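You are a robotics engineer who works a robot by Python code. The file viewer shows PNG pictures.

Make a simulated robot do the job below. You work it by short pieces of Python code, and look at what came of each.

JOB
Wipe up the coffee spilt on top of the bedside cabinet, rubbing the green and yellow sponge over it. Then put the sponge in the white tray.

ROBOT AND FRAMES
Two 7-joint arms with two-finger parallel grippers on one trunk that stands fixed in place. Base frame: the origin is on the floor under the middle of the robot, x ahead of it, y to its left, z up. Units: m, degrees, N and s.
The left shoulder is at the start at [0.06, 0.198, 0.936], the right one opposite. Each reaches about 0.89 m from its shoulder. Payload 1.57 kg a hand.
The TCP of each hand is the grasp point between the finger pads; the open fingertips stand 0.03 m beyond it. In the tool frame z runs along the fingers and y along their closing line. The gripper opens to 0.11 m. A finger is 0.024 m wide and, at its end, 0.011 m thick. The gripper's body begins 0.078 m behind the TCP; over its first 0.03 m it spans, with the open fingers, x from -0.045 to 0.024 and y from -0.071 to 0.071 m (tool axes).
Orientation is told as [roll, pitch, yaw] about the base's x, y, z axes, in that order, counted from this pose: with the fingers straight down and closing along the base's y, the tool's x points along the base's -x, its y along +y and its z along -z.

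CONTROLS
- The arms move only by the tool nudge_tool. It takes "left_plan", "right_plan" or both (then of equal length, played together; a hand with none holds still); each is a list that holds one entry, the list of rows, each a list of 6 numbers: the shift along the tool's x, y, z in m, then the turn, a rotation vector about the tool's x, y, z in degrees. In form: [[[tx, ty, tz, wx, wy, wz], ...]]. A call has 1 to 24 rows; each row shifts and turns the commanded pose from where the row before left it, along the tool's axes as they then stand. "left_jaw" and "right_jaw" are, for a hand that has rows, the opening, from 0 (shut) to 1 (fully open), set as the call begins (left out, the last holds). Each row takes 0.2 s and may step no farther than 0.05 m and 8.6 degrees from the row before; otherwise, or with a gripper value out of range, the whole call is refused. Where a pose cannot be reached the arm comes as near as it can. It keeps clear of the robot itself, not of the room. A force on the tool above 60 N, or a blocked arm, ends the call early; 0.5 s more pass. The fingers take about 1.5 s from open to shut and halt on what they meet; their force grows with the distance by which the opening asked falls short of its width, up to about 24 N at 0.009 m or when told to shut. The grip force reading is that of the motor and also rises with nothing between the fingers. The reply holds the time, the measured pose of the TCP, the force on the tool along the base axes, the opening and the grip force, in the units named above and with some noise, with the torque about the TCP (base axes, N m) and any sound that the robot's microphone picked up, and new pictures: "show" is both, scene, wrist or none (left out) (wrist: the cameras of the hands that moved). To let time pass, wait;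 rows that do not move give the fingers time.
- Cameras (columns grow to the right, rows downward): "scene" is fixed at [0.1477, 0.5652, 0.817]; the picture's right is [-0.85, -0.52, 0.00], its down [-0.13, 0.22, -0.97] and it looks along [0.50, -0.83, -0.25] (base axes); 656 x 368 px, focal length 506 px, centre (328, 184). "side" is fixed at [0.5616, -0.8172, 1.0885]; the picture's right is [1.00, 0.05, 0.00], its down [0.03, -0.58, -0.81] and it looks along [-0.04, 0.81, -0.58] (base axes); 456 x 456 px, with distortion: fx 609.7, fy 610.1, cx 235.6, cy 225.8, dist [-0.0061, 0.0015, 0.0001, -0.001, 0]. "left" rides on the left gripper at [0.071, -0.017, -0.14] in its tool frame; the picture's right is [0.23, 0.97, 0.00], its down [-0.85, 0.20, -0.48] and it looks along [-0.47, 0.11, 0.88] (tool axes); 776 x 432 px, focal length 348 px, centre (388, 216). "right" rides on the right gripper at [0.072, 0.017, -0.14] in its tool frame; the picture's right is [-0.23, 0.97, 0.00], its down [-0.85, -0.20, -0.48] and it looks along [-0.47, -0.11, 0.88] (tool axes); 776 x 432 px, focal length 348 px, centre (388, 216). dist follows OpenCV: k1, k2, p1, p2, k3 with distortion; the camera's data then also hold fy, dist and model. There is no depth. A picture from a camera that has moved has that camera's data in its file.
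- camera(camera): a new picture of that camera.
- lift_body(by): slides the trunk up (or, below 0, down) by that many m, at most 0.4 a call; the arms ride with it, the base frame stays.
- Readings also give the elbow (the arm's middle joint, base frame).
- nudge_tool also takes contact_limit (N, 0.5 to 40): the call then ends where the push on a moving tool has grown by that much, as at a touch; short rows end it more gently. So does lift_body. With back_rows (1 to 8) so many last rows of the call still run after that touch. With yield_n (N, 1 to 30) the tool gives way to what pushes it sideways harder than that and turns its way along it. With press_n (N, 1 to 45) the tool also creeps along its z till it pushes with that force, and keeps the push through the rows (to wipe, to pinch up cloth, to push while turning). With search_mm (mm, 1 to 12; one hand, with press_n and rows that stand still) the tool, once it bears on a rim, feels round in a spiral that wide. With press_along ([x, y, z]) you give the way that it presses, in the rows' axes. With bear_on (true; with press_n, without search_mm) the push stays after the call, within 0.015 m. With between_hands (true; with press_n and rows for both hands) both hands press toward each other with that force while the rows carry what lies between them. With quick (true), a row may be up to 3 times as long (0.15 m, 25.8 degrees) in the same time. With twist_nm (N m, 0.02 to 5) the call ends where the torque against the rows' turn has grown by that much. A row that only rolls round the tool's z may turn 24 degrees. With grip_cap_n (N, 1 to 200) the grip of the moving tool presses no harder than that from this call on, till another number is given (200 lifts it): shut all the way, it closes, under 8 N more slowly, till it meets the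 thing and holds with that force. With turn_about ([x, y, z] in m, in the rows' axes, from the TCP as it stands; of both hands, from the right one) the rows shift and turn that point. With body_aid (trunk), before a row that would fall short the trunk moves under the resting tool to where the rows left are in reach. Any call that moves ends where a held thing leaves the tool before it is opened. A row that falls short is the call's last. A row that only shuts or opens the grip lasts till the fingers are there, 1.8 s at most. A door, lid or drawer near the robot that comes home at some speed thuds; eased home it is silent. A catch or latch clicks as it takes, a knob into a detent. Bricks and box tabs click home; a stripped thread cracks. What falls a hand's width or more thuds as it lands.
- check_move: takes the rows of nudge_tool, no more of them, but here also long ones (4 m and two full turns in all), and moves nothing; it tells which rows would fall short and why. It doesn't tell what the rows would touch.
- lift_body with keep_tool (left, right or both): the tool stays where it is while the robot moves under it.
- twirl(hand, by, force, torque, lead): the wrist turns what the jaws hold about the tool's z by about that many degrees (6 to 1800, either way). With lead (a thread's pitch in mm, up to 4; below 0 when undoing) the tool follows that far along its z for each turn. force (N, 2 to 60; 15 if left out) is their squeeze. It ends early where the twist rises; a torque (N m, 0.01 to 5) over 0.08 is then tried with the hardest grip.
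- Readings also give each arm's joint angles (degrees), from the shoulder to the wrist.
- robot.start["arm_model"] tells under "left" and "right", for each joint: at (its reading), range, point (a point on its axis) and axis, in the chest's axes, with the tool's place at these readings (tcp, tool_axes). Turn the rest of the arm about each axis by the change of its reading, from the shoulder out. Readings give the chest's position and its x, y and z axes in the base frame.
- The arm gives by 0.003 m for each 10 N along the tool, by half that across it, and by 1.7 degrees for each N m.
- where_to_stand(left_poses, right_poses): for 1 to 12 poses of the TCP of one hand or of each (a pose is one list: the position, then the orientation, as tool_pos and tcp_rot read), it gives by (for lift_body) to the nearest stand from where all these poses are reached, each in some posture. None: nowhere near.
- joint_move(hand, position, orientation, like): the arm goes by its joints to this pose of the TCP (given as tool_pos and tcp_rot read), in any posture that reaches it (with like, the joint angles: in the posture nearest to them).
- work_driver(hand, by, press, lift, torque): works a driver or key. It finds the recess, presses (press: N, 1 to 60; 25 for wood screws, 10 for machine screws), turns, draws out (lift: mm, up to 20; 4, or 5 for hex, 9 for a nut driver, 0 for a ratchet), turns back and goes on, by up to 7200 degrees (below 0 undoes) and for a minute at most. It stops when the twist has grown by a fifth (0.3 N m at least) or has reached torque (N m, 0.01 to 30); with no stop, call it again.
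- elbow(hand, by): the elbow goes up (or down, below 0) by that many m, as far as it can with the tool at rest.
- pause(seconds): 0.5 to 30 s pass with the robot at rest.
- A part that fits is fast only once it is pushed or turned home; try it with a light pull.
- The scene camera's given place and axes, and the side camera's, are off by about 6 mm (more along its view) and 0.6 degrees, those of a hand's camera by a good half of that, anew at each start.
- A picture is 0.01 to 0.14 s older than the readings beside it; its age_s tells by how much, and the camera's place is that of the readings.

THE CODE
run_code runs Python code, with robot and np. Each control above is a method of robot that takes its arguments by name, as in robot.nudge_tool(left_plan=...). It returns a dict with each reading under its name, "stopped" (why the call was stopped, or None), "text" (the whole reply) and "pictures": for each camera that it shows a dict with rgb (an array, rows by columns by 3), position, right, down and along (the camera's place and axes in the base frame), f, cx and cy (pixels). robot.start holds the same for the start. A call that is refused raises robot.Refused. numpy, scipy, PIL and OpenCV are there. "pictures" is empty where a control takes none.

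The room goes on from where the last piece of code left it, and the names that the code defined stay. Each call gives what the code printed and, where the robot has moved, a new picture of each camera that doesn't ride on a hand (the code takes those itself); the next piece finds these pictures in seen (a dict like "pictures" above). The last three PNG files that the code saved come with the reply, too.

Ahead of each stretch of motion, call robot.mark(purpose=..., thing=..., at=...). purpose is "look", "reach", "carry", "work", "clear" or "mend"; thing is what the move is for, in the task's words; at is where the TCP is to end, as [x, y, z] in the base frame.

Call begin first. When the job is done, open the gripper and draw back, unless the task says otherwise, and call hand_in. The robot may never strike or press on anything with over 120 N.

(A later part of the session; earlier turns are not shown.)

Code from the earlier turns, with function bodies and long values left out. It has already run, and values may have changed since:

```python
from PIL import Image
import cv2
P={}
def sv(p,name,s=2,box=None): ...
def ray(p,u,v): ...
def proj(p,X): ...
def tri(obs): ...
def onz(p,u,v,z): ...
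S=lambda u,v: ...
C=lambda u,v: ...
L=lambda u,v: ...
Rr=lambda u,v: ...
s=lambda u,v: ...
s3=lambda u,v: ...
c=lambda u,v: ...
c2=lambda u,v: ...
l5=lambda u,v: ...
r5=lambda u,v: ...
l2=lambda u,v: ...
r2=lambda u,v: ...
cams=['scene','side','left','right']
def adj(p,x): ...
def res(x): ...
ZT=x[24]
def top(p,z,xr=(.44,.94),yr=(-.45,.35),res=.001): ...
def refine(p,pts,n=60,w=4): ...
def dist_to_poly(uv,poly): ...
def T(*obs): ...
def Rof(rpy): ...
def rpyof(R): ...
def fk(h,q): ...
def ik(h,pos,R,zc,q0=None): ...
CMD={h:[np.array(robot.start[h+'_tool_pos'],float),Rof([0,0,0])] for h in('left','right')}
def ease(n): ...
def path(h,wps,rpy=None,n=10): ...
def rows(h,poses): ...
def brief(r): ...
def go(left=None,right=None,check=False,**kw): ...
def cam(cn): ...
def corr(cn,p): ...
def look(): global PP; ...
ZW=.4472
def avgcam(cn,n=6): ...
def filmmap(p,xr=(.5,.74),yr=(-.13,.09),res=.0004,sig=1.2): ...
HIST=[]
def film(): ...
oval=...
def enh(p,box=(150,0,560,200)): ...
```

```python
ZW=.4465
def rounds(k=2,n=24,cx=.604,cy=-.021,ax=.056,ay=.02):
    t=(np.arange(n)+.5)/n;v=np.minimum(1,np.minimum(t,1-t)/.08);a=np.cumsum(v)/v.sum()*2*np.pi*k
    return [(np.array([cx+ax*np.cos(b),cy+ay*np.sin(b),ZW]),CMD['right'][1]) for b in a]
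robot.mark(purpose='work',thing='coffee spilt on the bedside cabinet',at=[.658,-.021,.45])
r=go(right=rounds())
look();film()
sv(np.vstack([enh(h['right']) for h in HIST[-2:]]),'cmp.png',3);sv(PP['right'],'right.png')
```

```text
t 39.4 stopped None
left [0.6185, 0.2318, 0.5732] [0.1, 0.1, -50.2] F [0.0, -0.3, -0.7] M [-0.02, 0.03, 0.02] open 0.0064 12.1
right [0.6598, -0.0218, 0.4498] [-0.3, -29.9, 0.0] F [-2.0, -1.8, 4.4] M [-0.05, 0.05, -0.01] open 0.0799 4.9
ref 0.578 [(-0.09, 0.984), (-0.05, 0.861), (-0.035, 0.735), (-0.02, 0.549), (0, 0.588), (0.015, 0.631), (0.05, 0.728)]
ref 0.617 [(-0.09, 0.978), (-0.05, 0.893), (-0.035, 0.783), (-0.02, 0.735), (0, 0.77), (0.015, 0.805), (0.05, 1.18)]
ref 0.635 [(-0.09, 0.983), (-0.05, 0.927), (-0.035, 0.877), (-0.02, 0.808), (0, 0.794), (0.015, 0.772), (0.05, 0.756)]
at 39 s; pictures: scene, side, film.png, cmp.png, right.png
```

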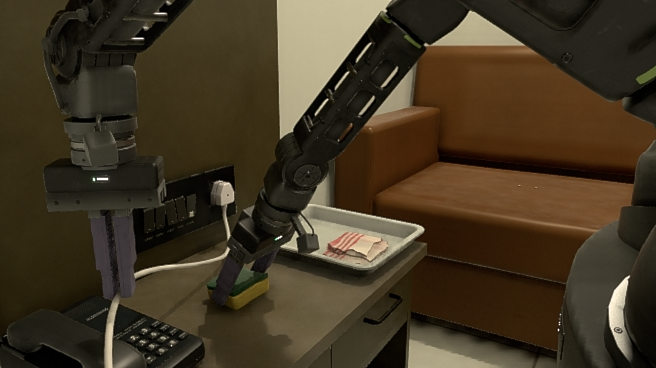

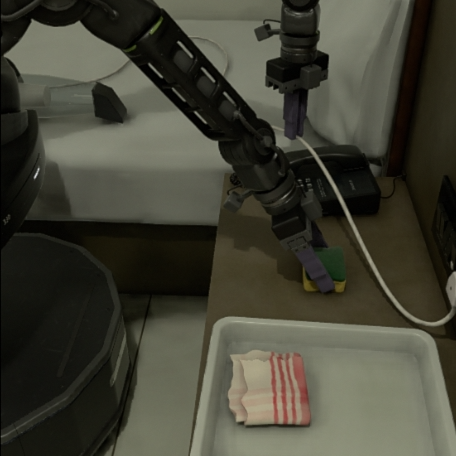

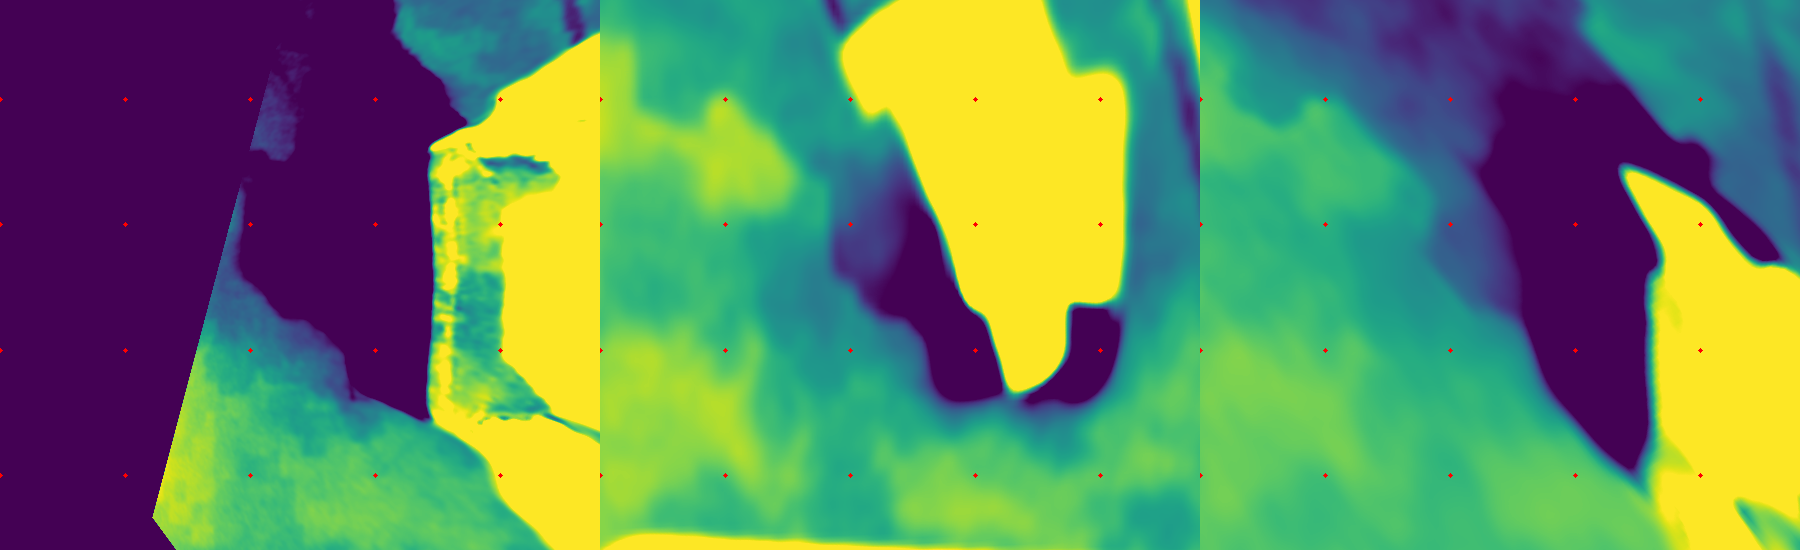

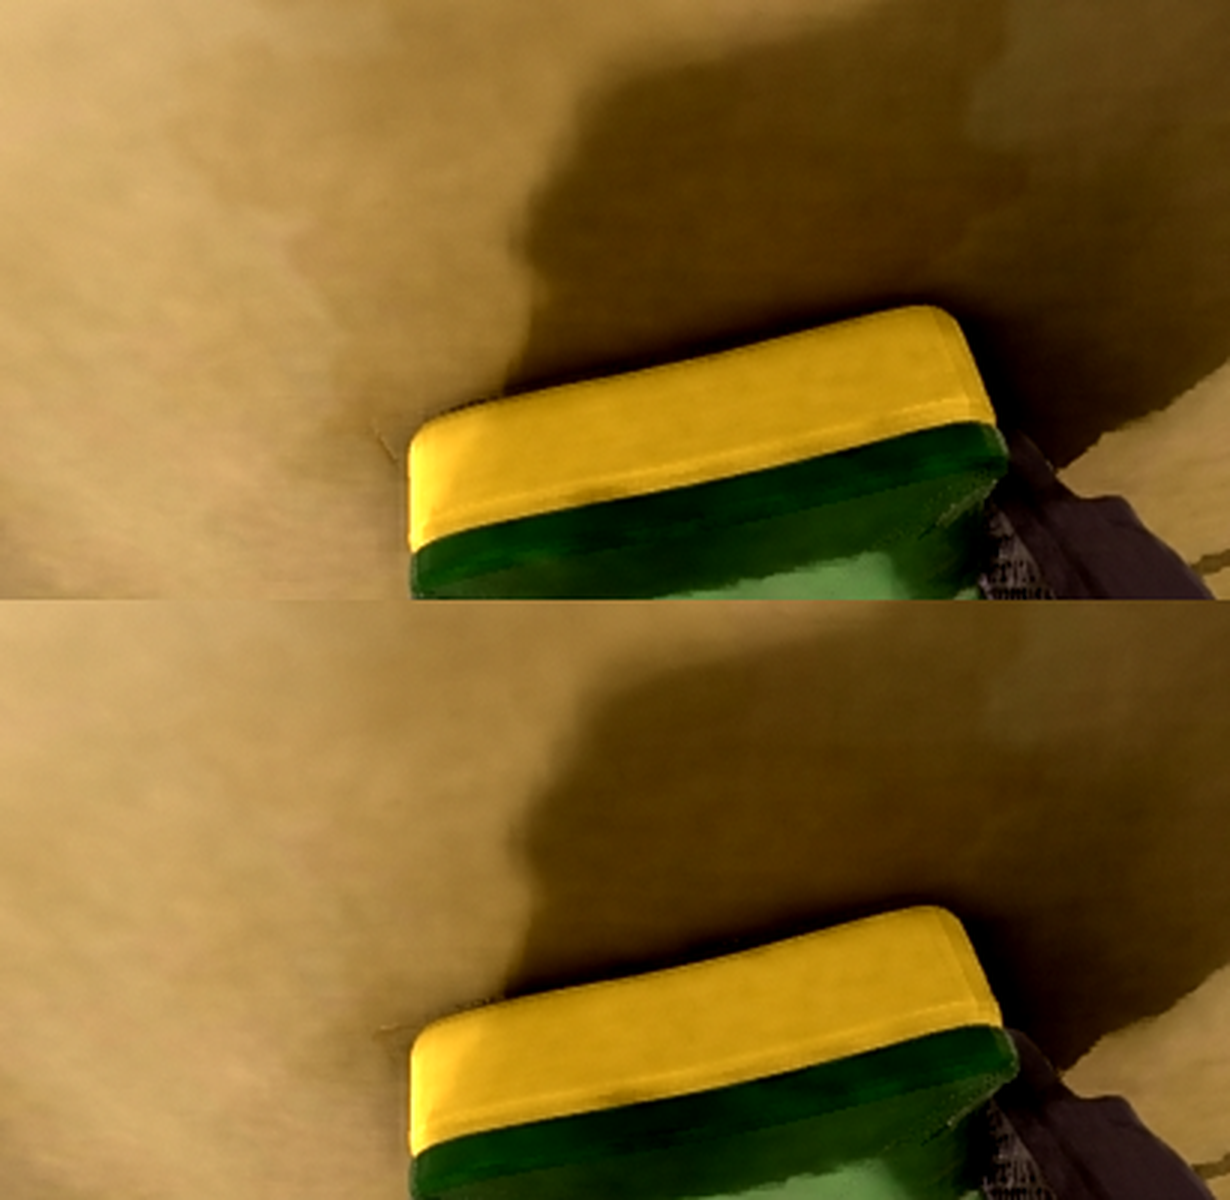

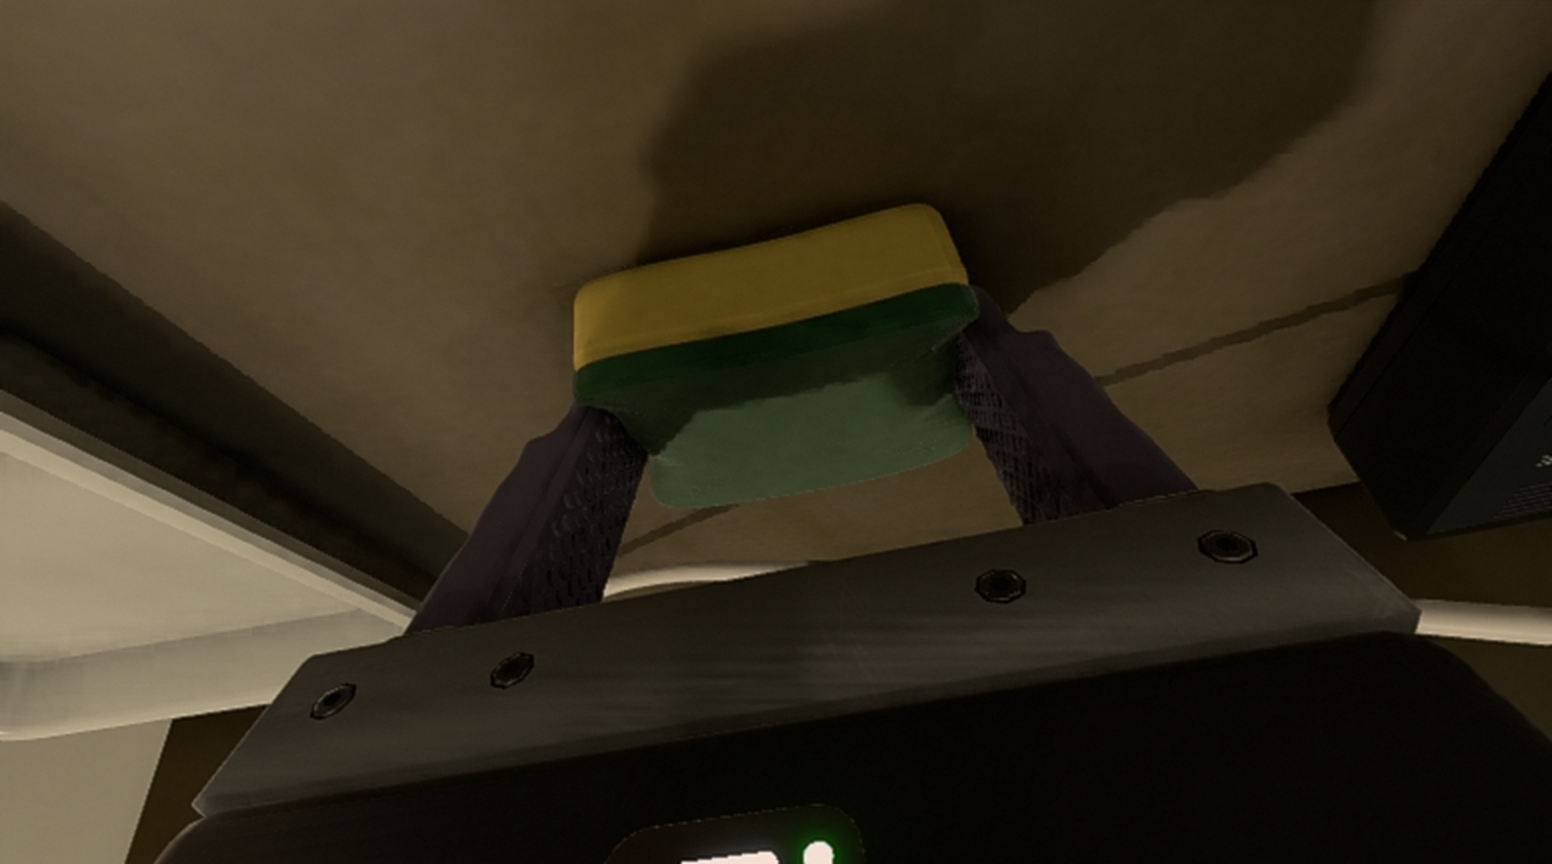

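```python
robot.mark(purpose='work',thing='coffee spilt on the bedside cabinet',at=[.546,-.021,.45])
r=go(right=rounds(1.5,20,ay=.022))
look();film()
def enh2(p,box): 
    a=p['rgb'][box[1]:box[3],box[0]:box[2]];return np.clip((a.astype('f4')-15)*2.6,0,255).astype('u1')
sv(enh2(HIST[-1]['side'],(200,200,400,330)),'side_c.png',7);sv(enh2(HIST[-1]['scene'],(170,240,400,368)),'scene_c.png',6);sv(PP['right'],'right.png')
```

```text
t 43.7 stopped None
left [0.6185, 0.232, 0.573] [0.0, 0.1, -50.2] F [0.6, 0.3, -1.0] M [-0.01, -0.01, -0.01] open 0.0064 11.5
right [0.5462, -0.0177, 0.4496] [0.1, -30.2, -0.1] F [1.7, 1.7, 3.5] M [0.06, -0.03, 0.02] open 0.0798 4.7
ref 0.565 [(-0.09, 1.369), (-0.05, 1.316), (-0.035, 1.31), (-0.02, 1.308), (0, 1.324), (0.015, 1.295), (0.05, 1.301)]
ref 0.617 [(-0.09, 0.968), (-0.05, 0.872), (-0.035, 0.844), (-0.02, 0.878), (0, 0.917), (0.015, 0.951), (0.05, 0.998)]
ref 0.634 [(-0.09, 1.414), (-0.05, 1.366), (-0.035, 1.307), (-0.02, 1.279), (0, 0.729), (0.015, 0.933), (0.05, 0.947)]
at 44 s; pictures: scene, side, side_c.png, scene_c.png, right.png
```

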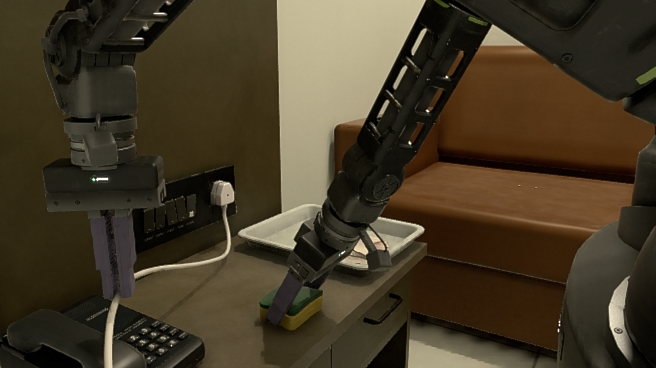

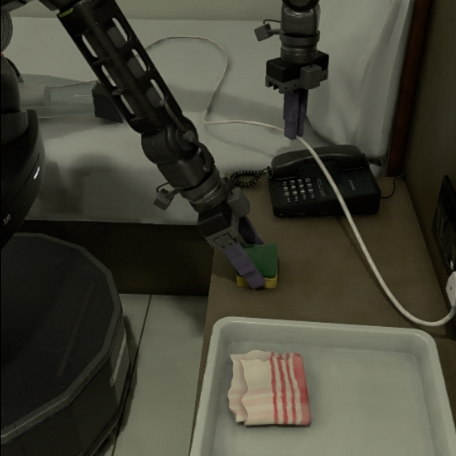

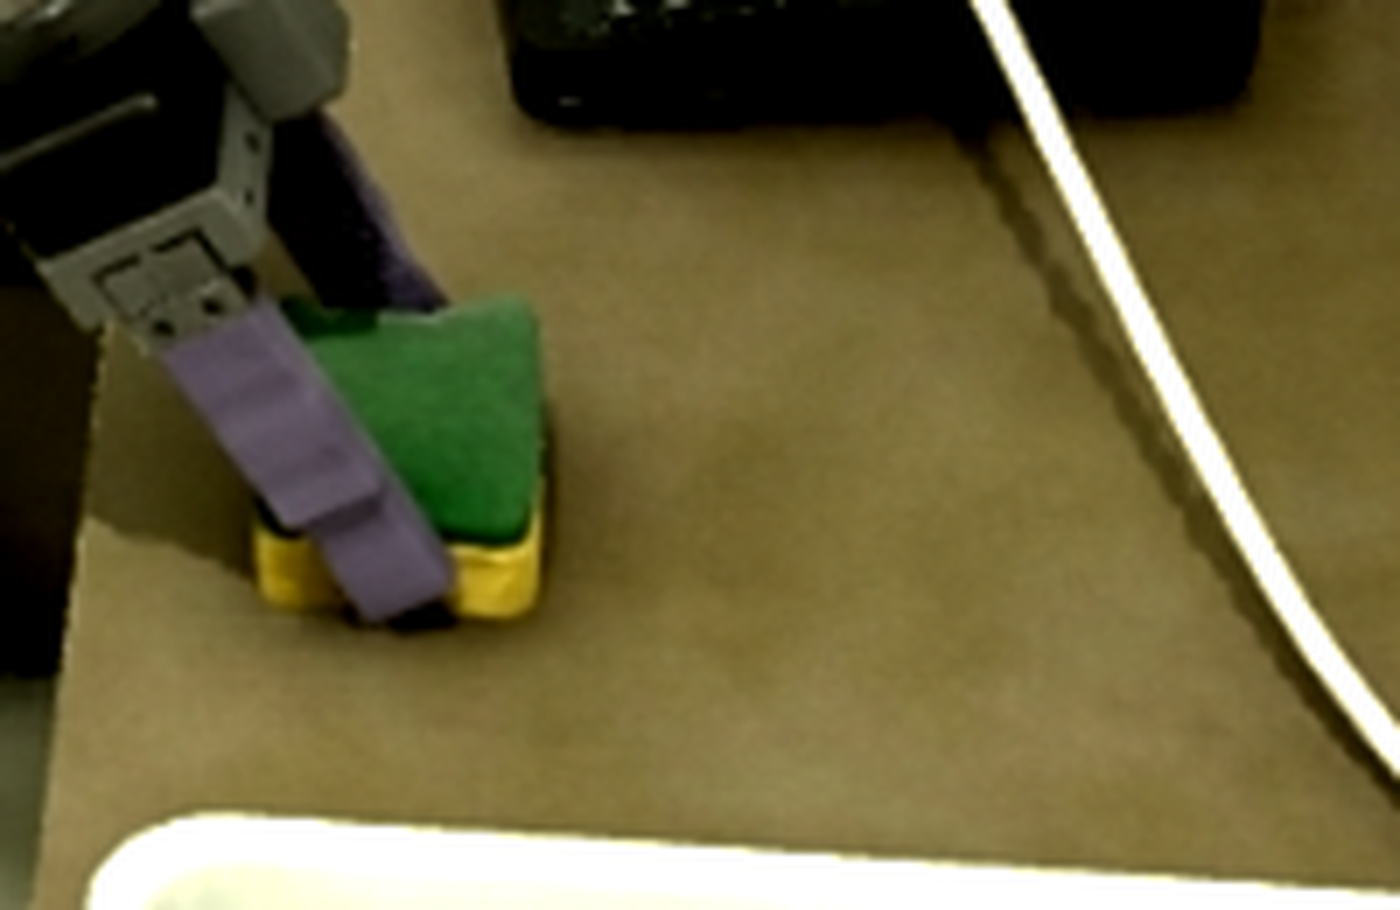

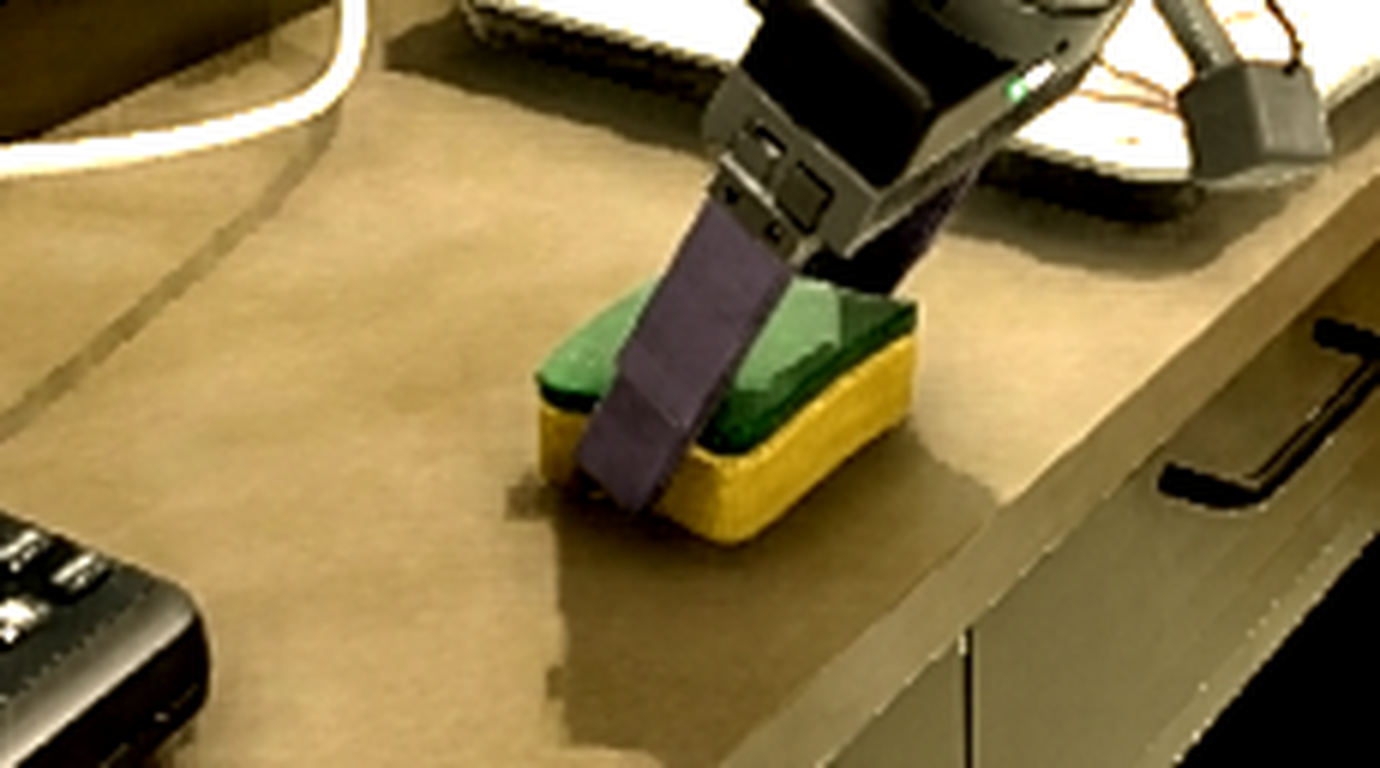

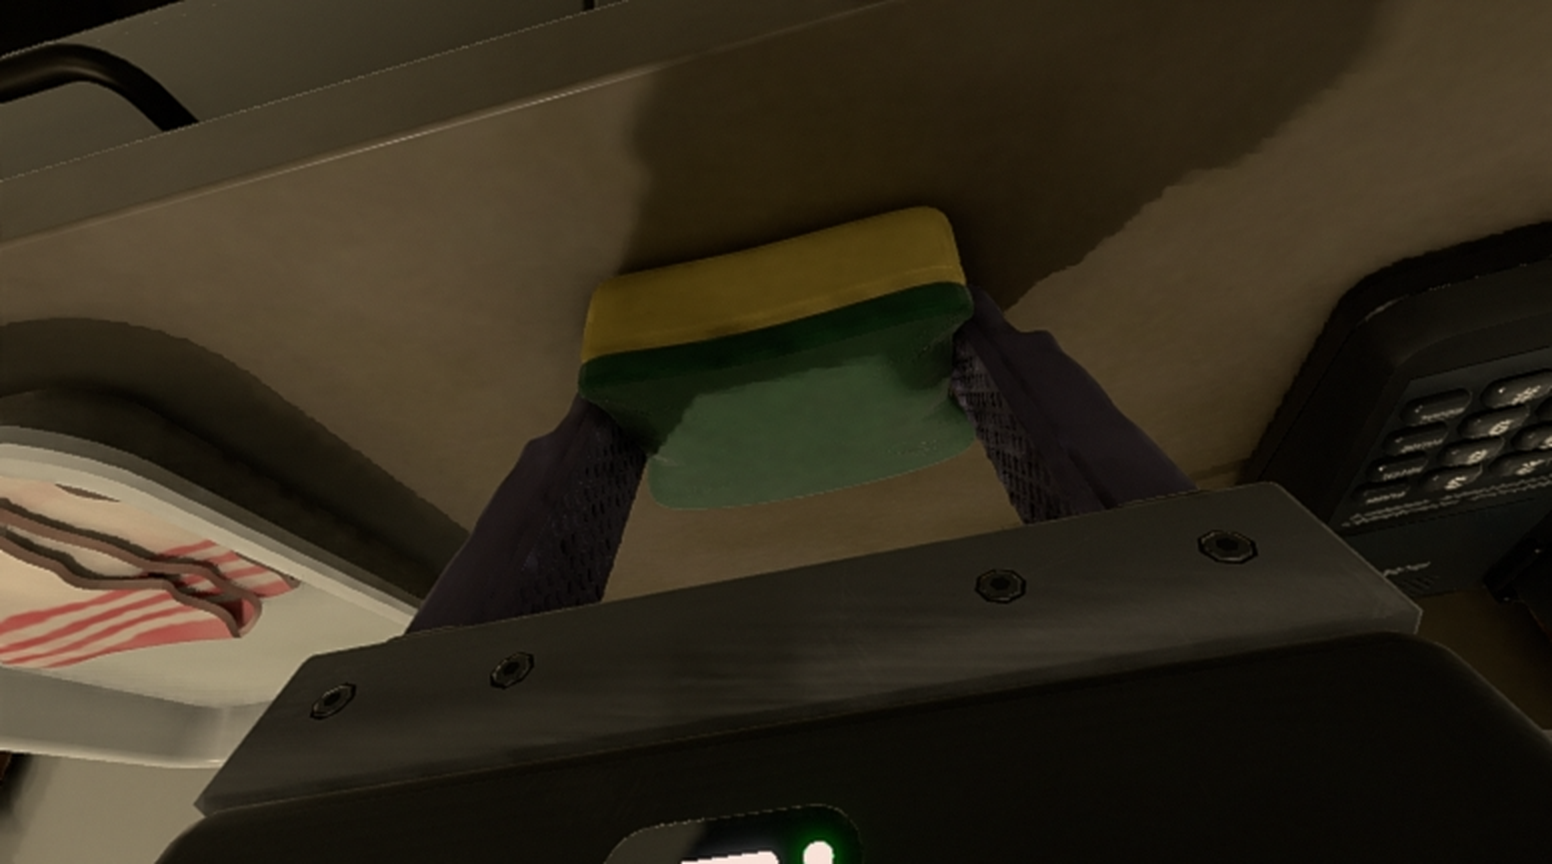

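```python
robot.mark(purpose='carry',thing='green and yellow sponge',at=[.701,-.297,.457])
pr=path('right',[[.553,-.03,.482],[.59,-.10,.512],[.665,-.23,.512],[.698,-.289,.495],[.703,-.297,.466]],None,14)
ck=go(right=pr,check=True);print(ck)
if 'every row' in ck: r=go(right=pr)
PP={cn:cam(cn) for cn in cams};sc=avgcam('scene')
sv(enh2(sc,(170,240,400,368)),'scene_c.png',6);sv(PP['right'],'right.png');sv(PP['left'],'left.png')
```

```text
every row is in reach
t 47.4 stopped None
left [0.618, 0.233, 0.5718] [0.1, 0.2, -50.2] F [0.1, 0.1, -1.1] M [0.01, -0.02, -0.01] open 0.0064 11.8
right [0.7003, -0.2976, 0.4684] [-0.2, -30.0, -0.1] F [0.1, 0.0, 0.3] M [-0.02, 0.04, 0.0] open 0.0794 4.3
at 47 s; pictures: scene, side, scene_c.png, right.png, left.png
```

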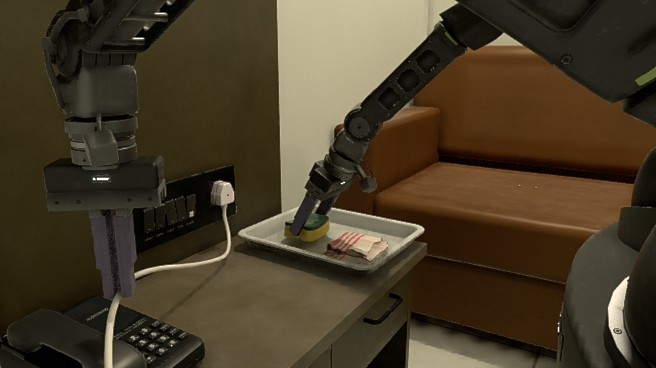

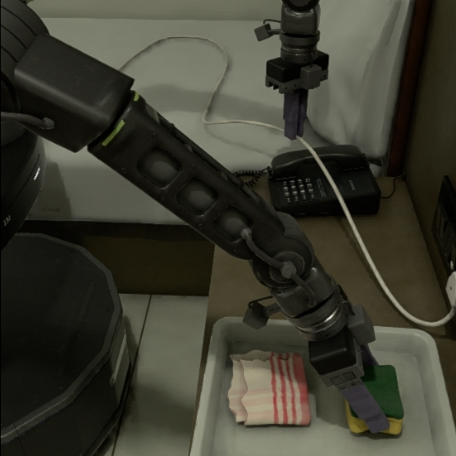

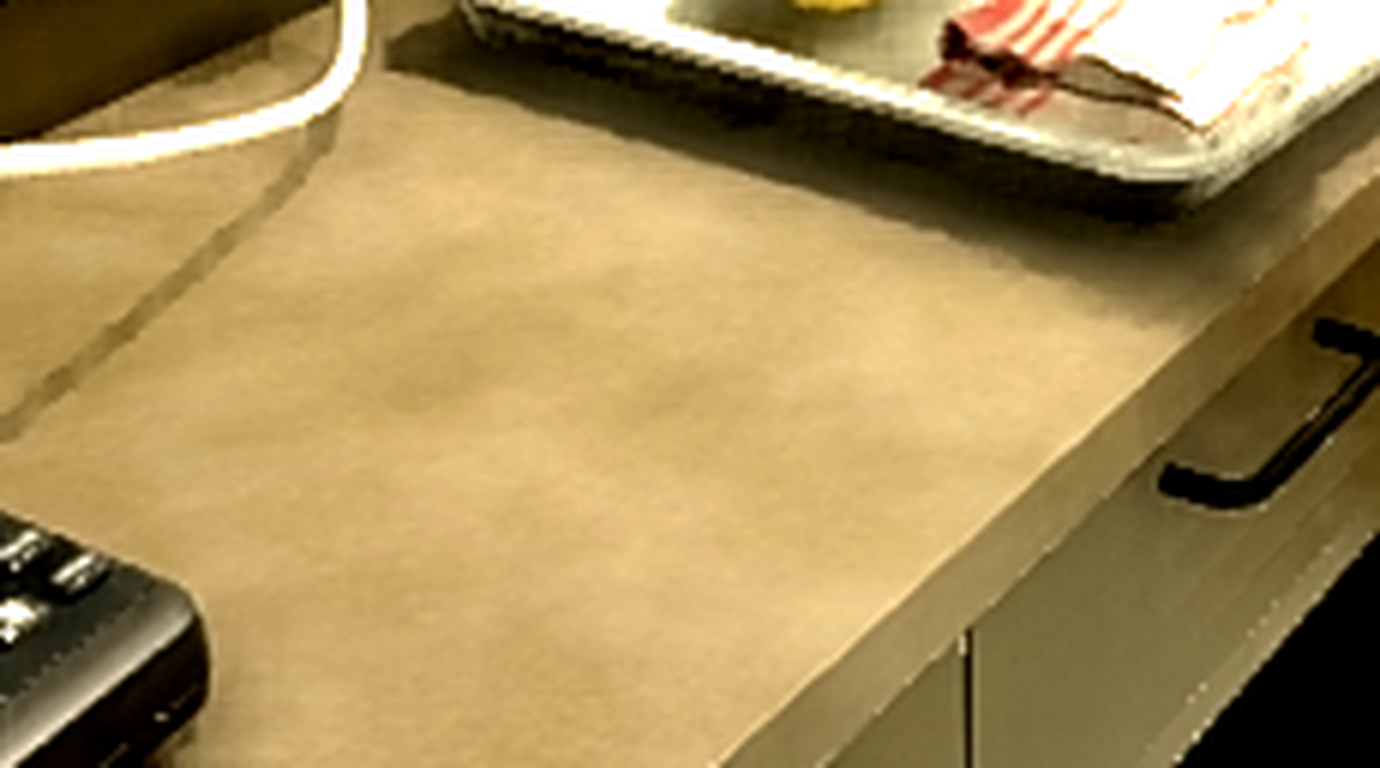

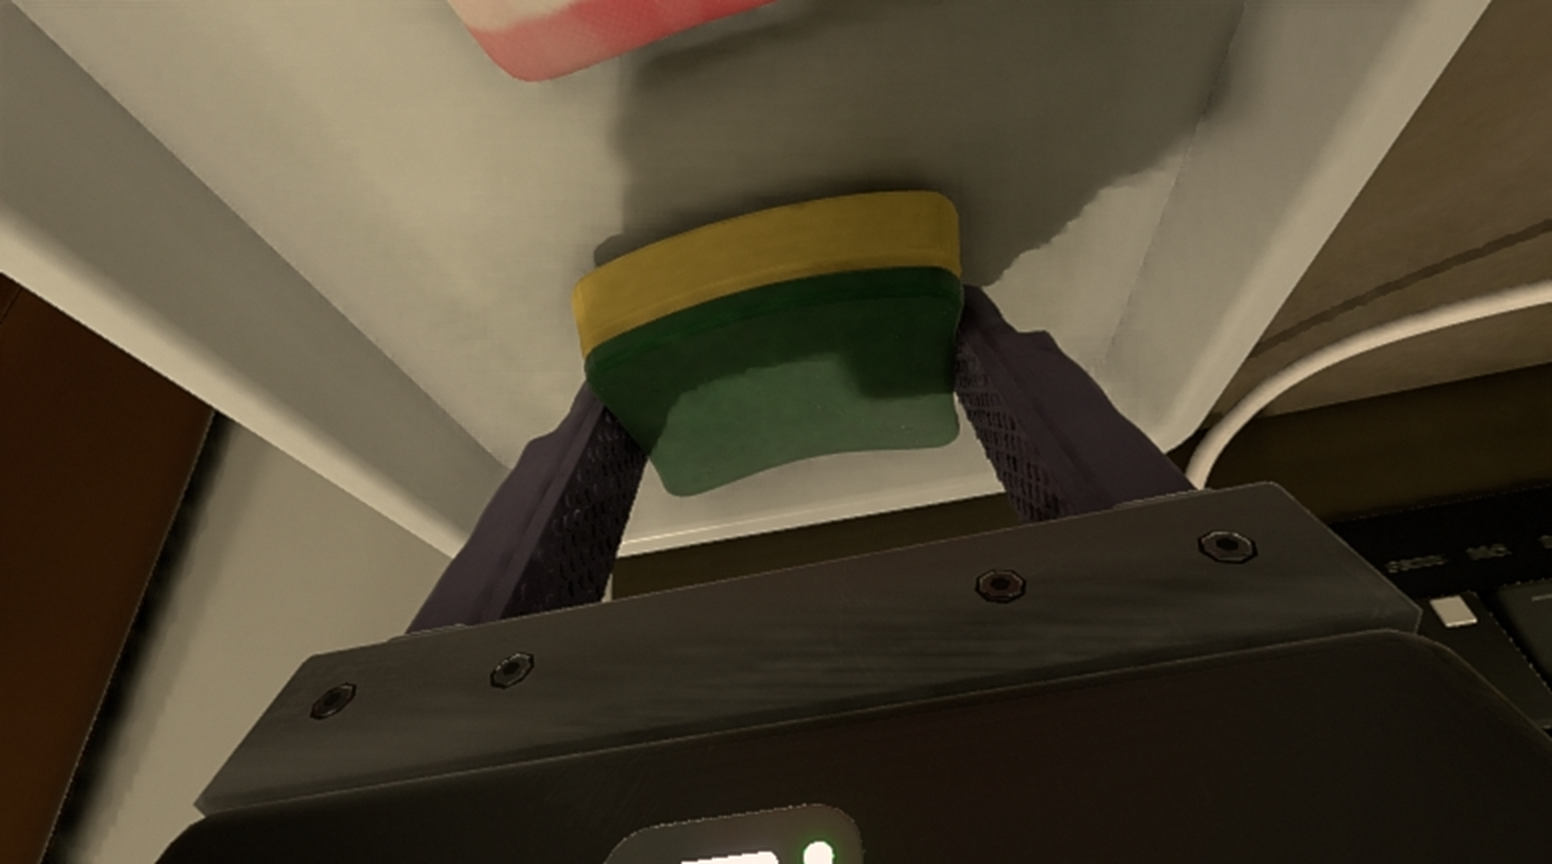

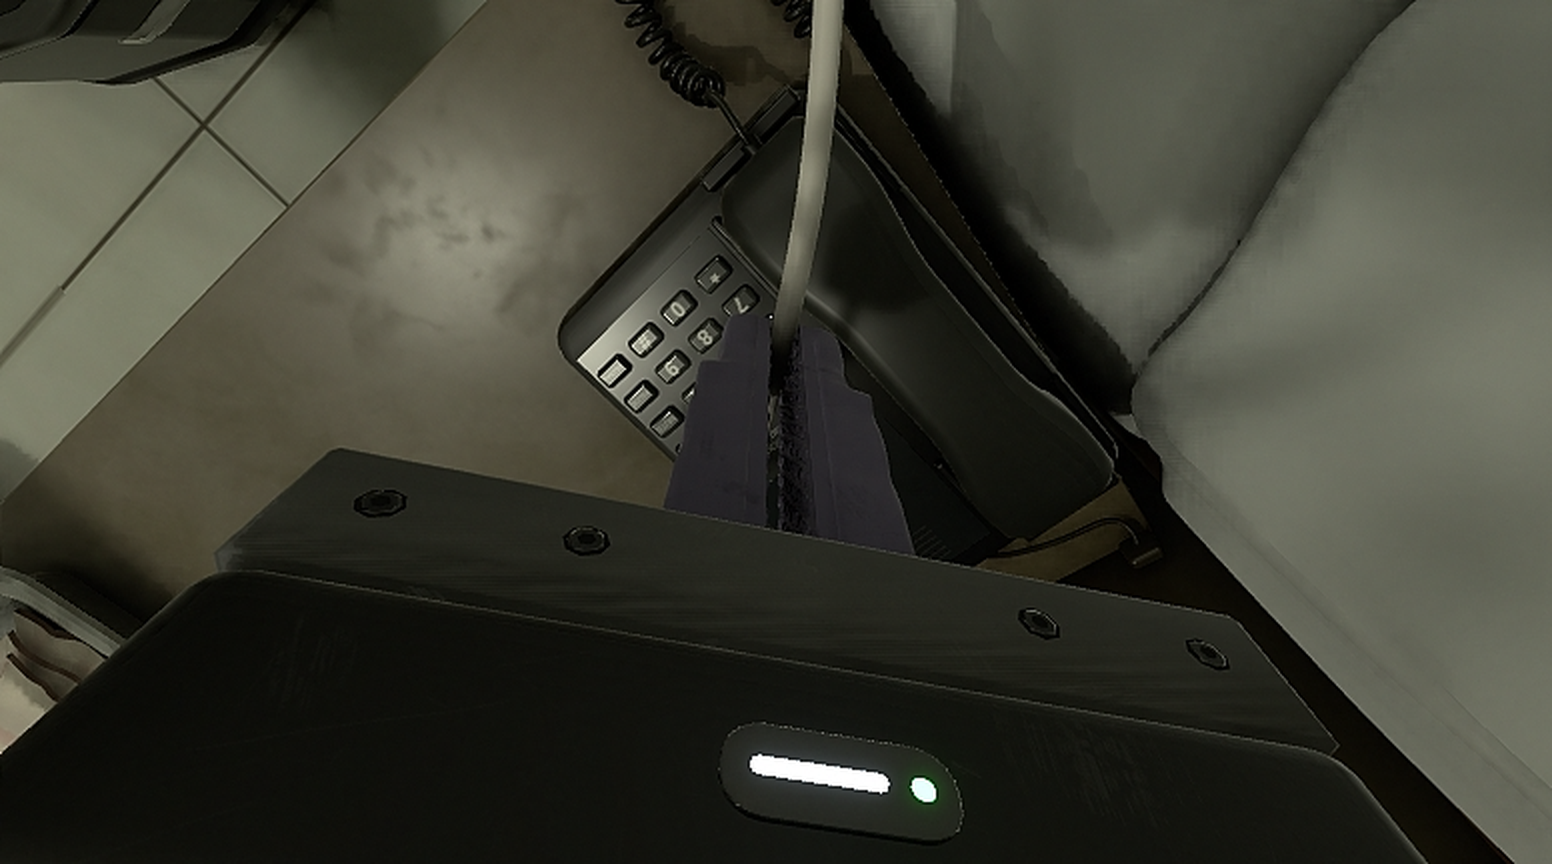

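```python
r=go(right=path('right',[[.703,-.297,.4545]],None,3),contact_limit=4)
robot.mark(purpose='clear',thing='green and yellow sponge',at=[.62,-.297,.60])
r=robot.nudge_tool(right_plan=[[[0]*6]],right_jaw=1.0);brief(r)
r=go(right=path('right',[[.682,-.297,.505],[.62,-.297,.60]],None,8))
robot.mark(purpose='carry',thing='white lead, back to its place',at=[.510,.166,.448])
pl=path('left',[[.55,.195,.56],[.515,.169,.515],[.512,.165,.4468]],[0,0,-68],14)
ck=go(pl,check=True);print(ck)
if 'every row' in ck: r=go(pl)
PP={cn:cam(cn) for cn in cams}
sv((PP['side']['rgb']*.5+P['side']['rgb']*.5).astype('u1'),'blend.png',3);sv(PP['right'],'right.png');sv(PP['left'],'left.png')
```

```text
t 48.4 stopped None
left [0.618, 0.233, 0.5718] [0.1, 0.2, -50.2] F [0.5, -0.5, -1.3] M [-0.02, -0.02, -0.01] open 0.0064 11.9
right [0.7028, -0.2962, 0.4569] [-0.2, -30.0, -0.1] F [-1.0, -0.3, 0.2] M [-0.03, 0.02, -0.03] open 0.0795 5.1
t 49.2 stopped None
left [0.618, 0.233, 0.5718] [0.1, 0.2, -50.2] F [-0.2, -0.7, -0.4] M [-0.05, 0.03, -0.02] open 0.0064 11.5
right [0.7013, -0.2953, 0.4564] [-0.1, -29.9, -0.1] F [-0.2, -0.6, -0.6] M [-0.06, -0.01, 0.01] open 0.1096 0.1
t 51.3 stopped None
left [0.6181, 0.2329, 0.5717] [0.1, 0.2, -50.2] F [0.0, -0.4, 0.0] M [-0.01, -0.01, -0.02] open 0.0064 11.9
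right [0.6187, -0.2965, 0.6034] [-0.1, -30.1, -0.1] F [0.6, 0.0, -0.6] M [0.03, 0.0, -0.01] open 0.1096 0.0
every row is in reach
t 54.4 stopped None
left [0.5094, 0.165, 0.4481] [-0.2, 0.2, -67.7] F [0.2, 0.6, 0.2] M [0.03, 0.04, 0.02] open 0.0064 11.1
right [0.6182, -0.2968, 0.6034] [-0.1, -30.1, -0.2] F [-0.1, -0.7, -0.9] M [0.0, 0.0, 0.03] open 0.1096 0.1
at 54 s; pictures: scene, side, blend.png, right.png, left.png
```

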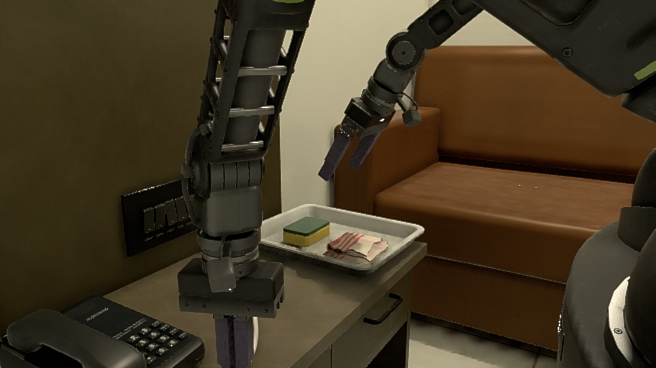

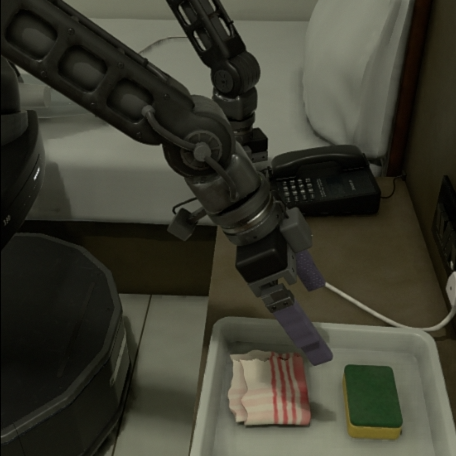

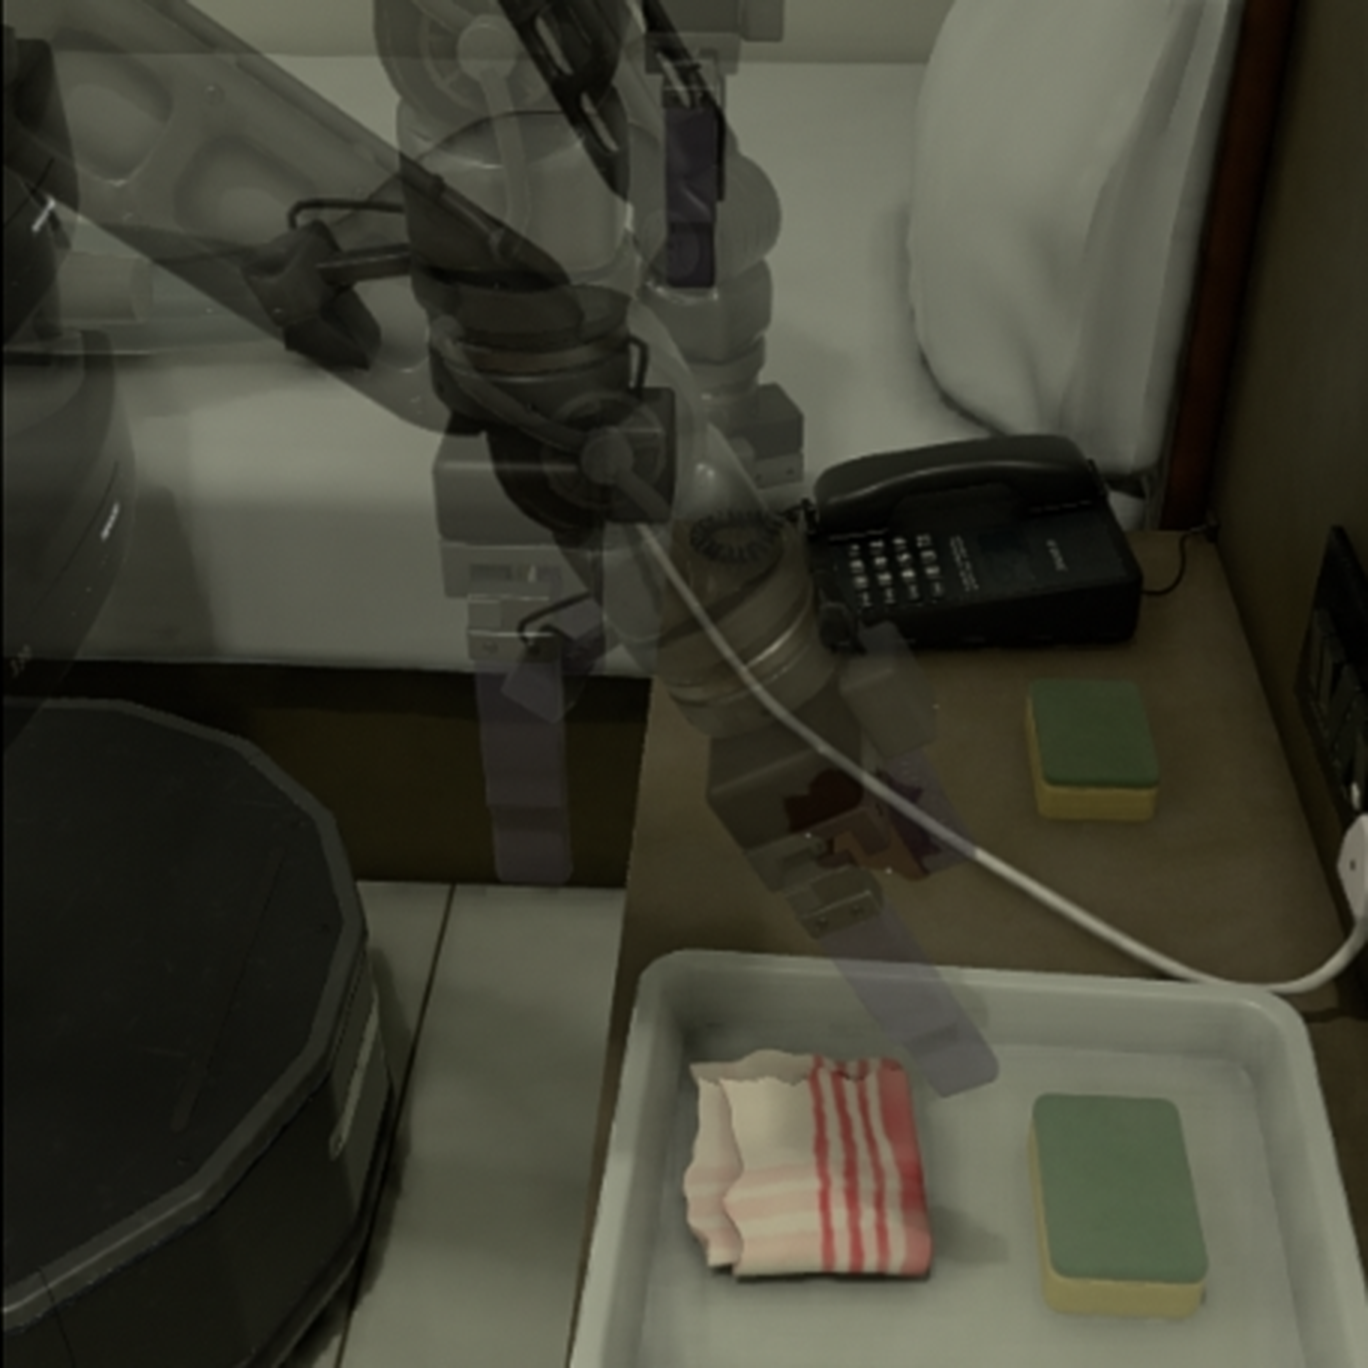

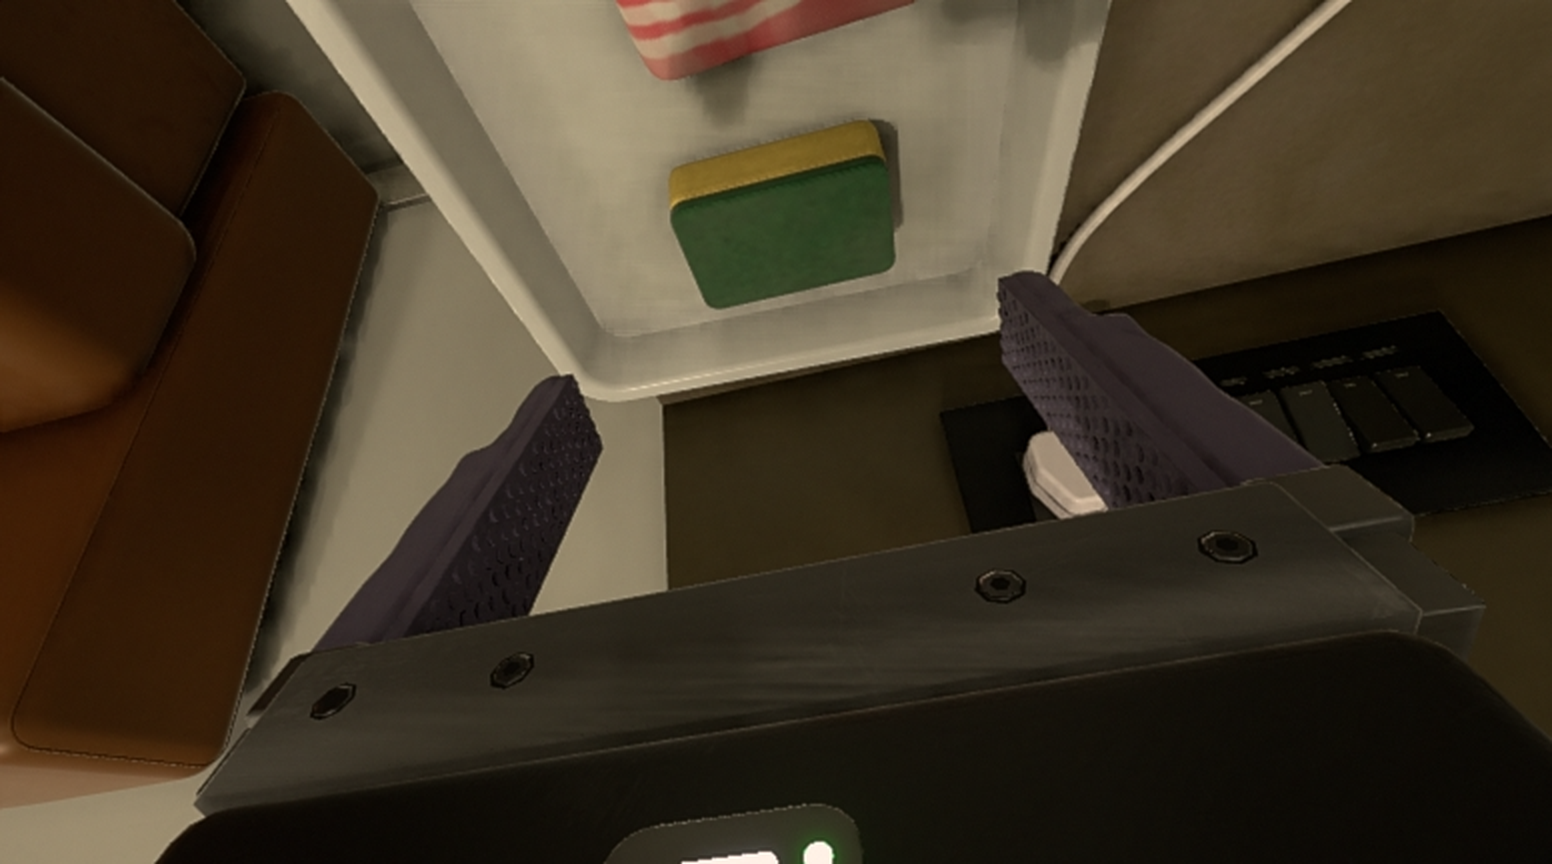

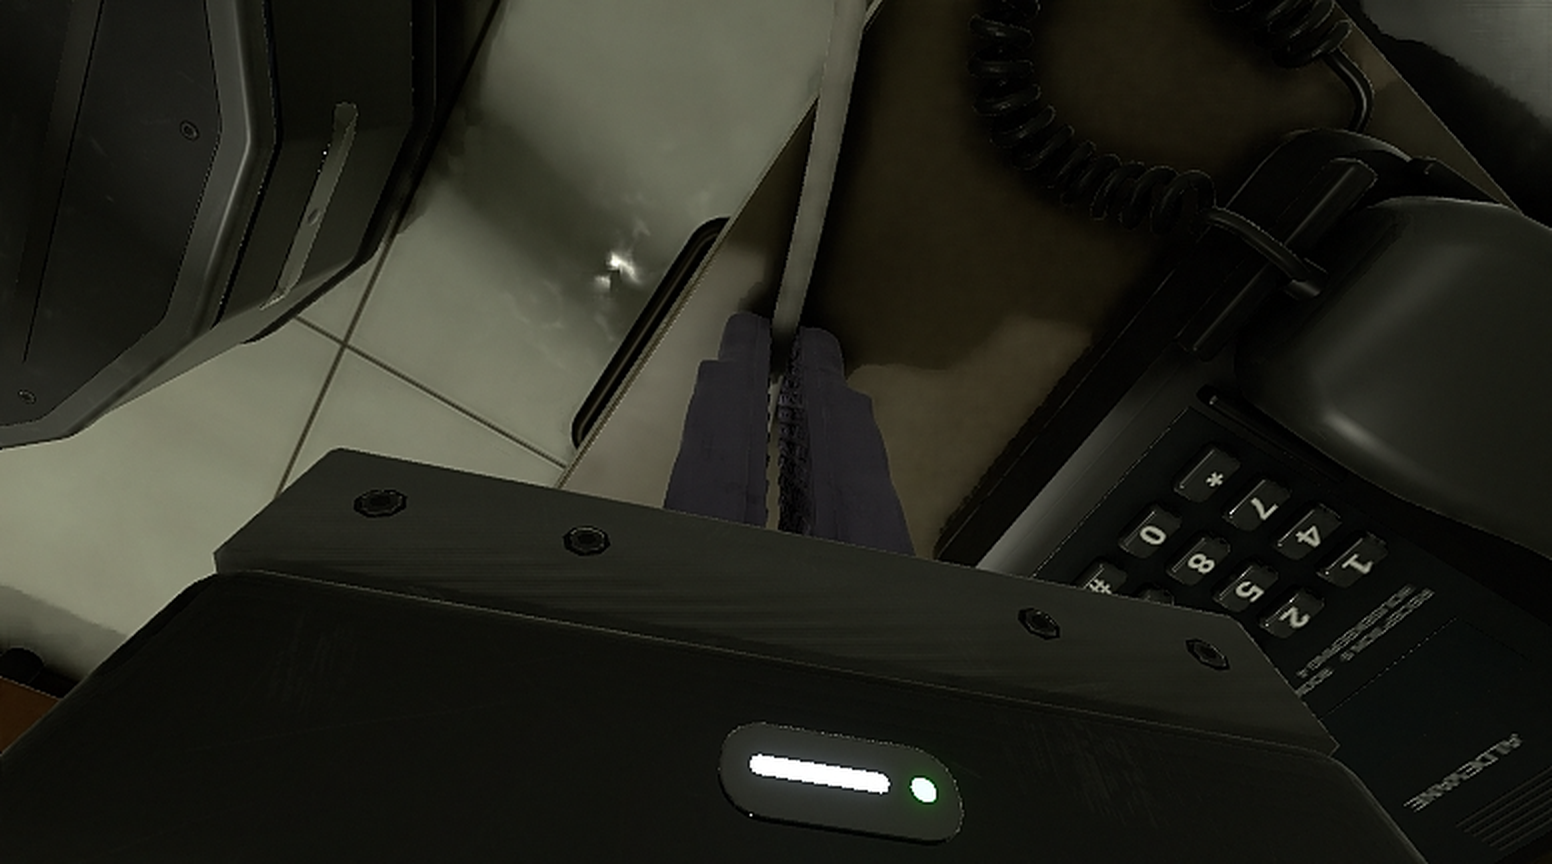

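```python
robot.mark(purpose='clear',thing='white lead',at=[.50,.165,.62])
r=robot.nudge_tool(left_plan=[[[0]*6]],left_jaw=.35);brief(r)
r=go(path('left',[[.511,.165,.50],[.50,.165,.62]],None,8),left_jaw=1.0)
print(r['text'])
PP={cn:cam(cn) for cn in cams}
sv(np.vstack([P['scene']['rgb'],PP['scene']['rgb']]),'scene.png',2);sv(PP['left'],'left.png')
```

```text
t 56.6 stopped None
left [0.5092, 0.167, 0.4479] [-0.1, 0.2, -68.2] F [0.0, 0.1, 0.4] M [-0.02, 0.01, 0.02] open 0.0383 0.1
right [0.6182, -0.2968, 0.6034] [-0.1, -30.1, -0.2] F [0.2, -0.5, 0.1] M [0.04, -0.01, -0.01] open 0.1096 0.1
t 58.6 stopped None
left [0.4966, 0.1657, 0.6198] [0.0, 0.1, -68.1] F [0.3, 0.5, 1.2] M [0.01, 0.02, 0.03] open 0.1096 0.0
right [0.6183, -0.2968, 0.6034] [-0.1, -30.1, -0.2] F [0.6, 0.7, 0.4] M [0.01, -0.01, -0.02] open 0.1096 0.0
t: 58.6
left_tool_pos: [0.4966, 0.1657, 0.6198]
left_tcp_rot: [0.0, 0.1, -68.1]
left_ft_force: [0.3, 0.5, 1.2]
left_moment: [0.01, 0.02, 0.03]
left_opening: 0.1096
left_finger_force: 0.0
left_joint angles: [-4.5, 23.4, 5.2, 104.7, -26.1, 58.2, -43.6]
left_elbow: [0.2146, 0.277, 1.0131]
right_tool_pos: [0.6183, -0.2968, 0.6034]
right_tcp_rot: [-0.1, -30.1, -0.2]
right_ft_force: [0.6, 0.7, 0.4]
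right_moment: [0.01, -0.01, -0.02]
right_opening: 0.1096
right_finger_force: 0.0
right_joint angles: [9.4, 23.7, 0.1, 104.8, -35.9, 21.5, 15.5]
right_elbow: [0.2126, -0.3148, 1.0001]
left joints allow a turn about the tool's z of: [140.0, -280.0]
trunk travel left (down, up): [-0.204, 0.386]
chest position: [0.0019, 0.0006, 0.7554]
chest axes: [[1.0, 0.0, -0.0019], [0.0, 1.0, 0.0003], [0.0019, -0.0003, 1.0]]
at 59 s; pictures: scene, side, scene.png, left.png
```

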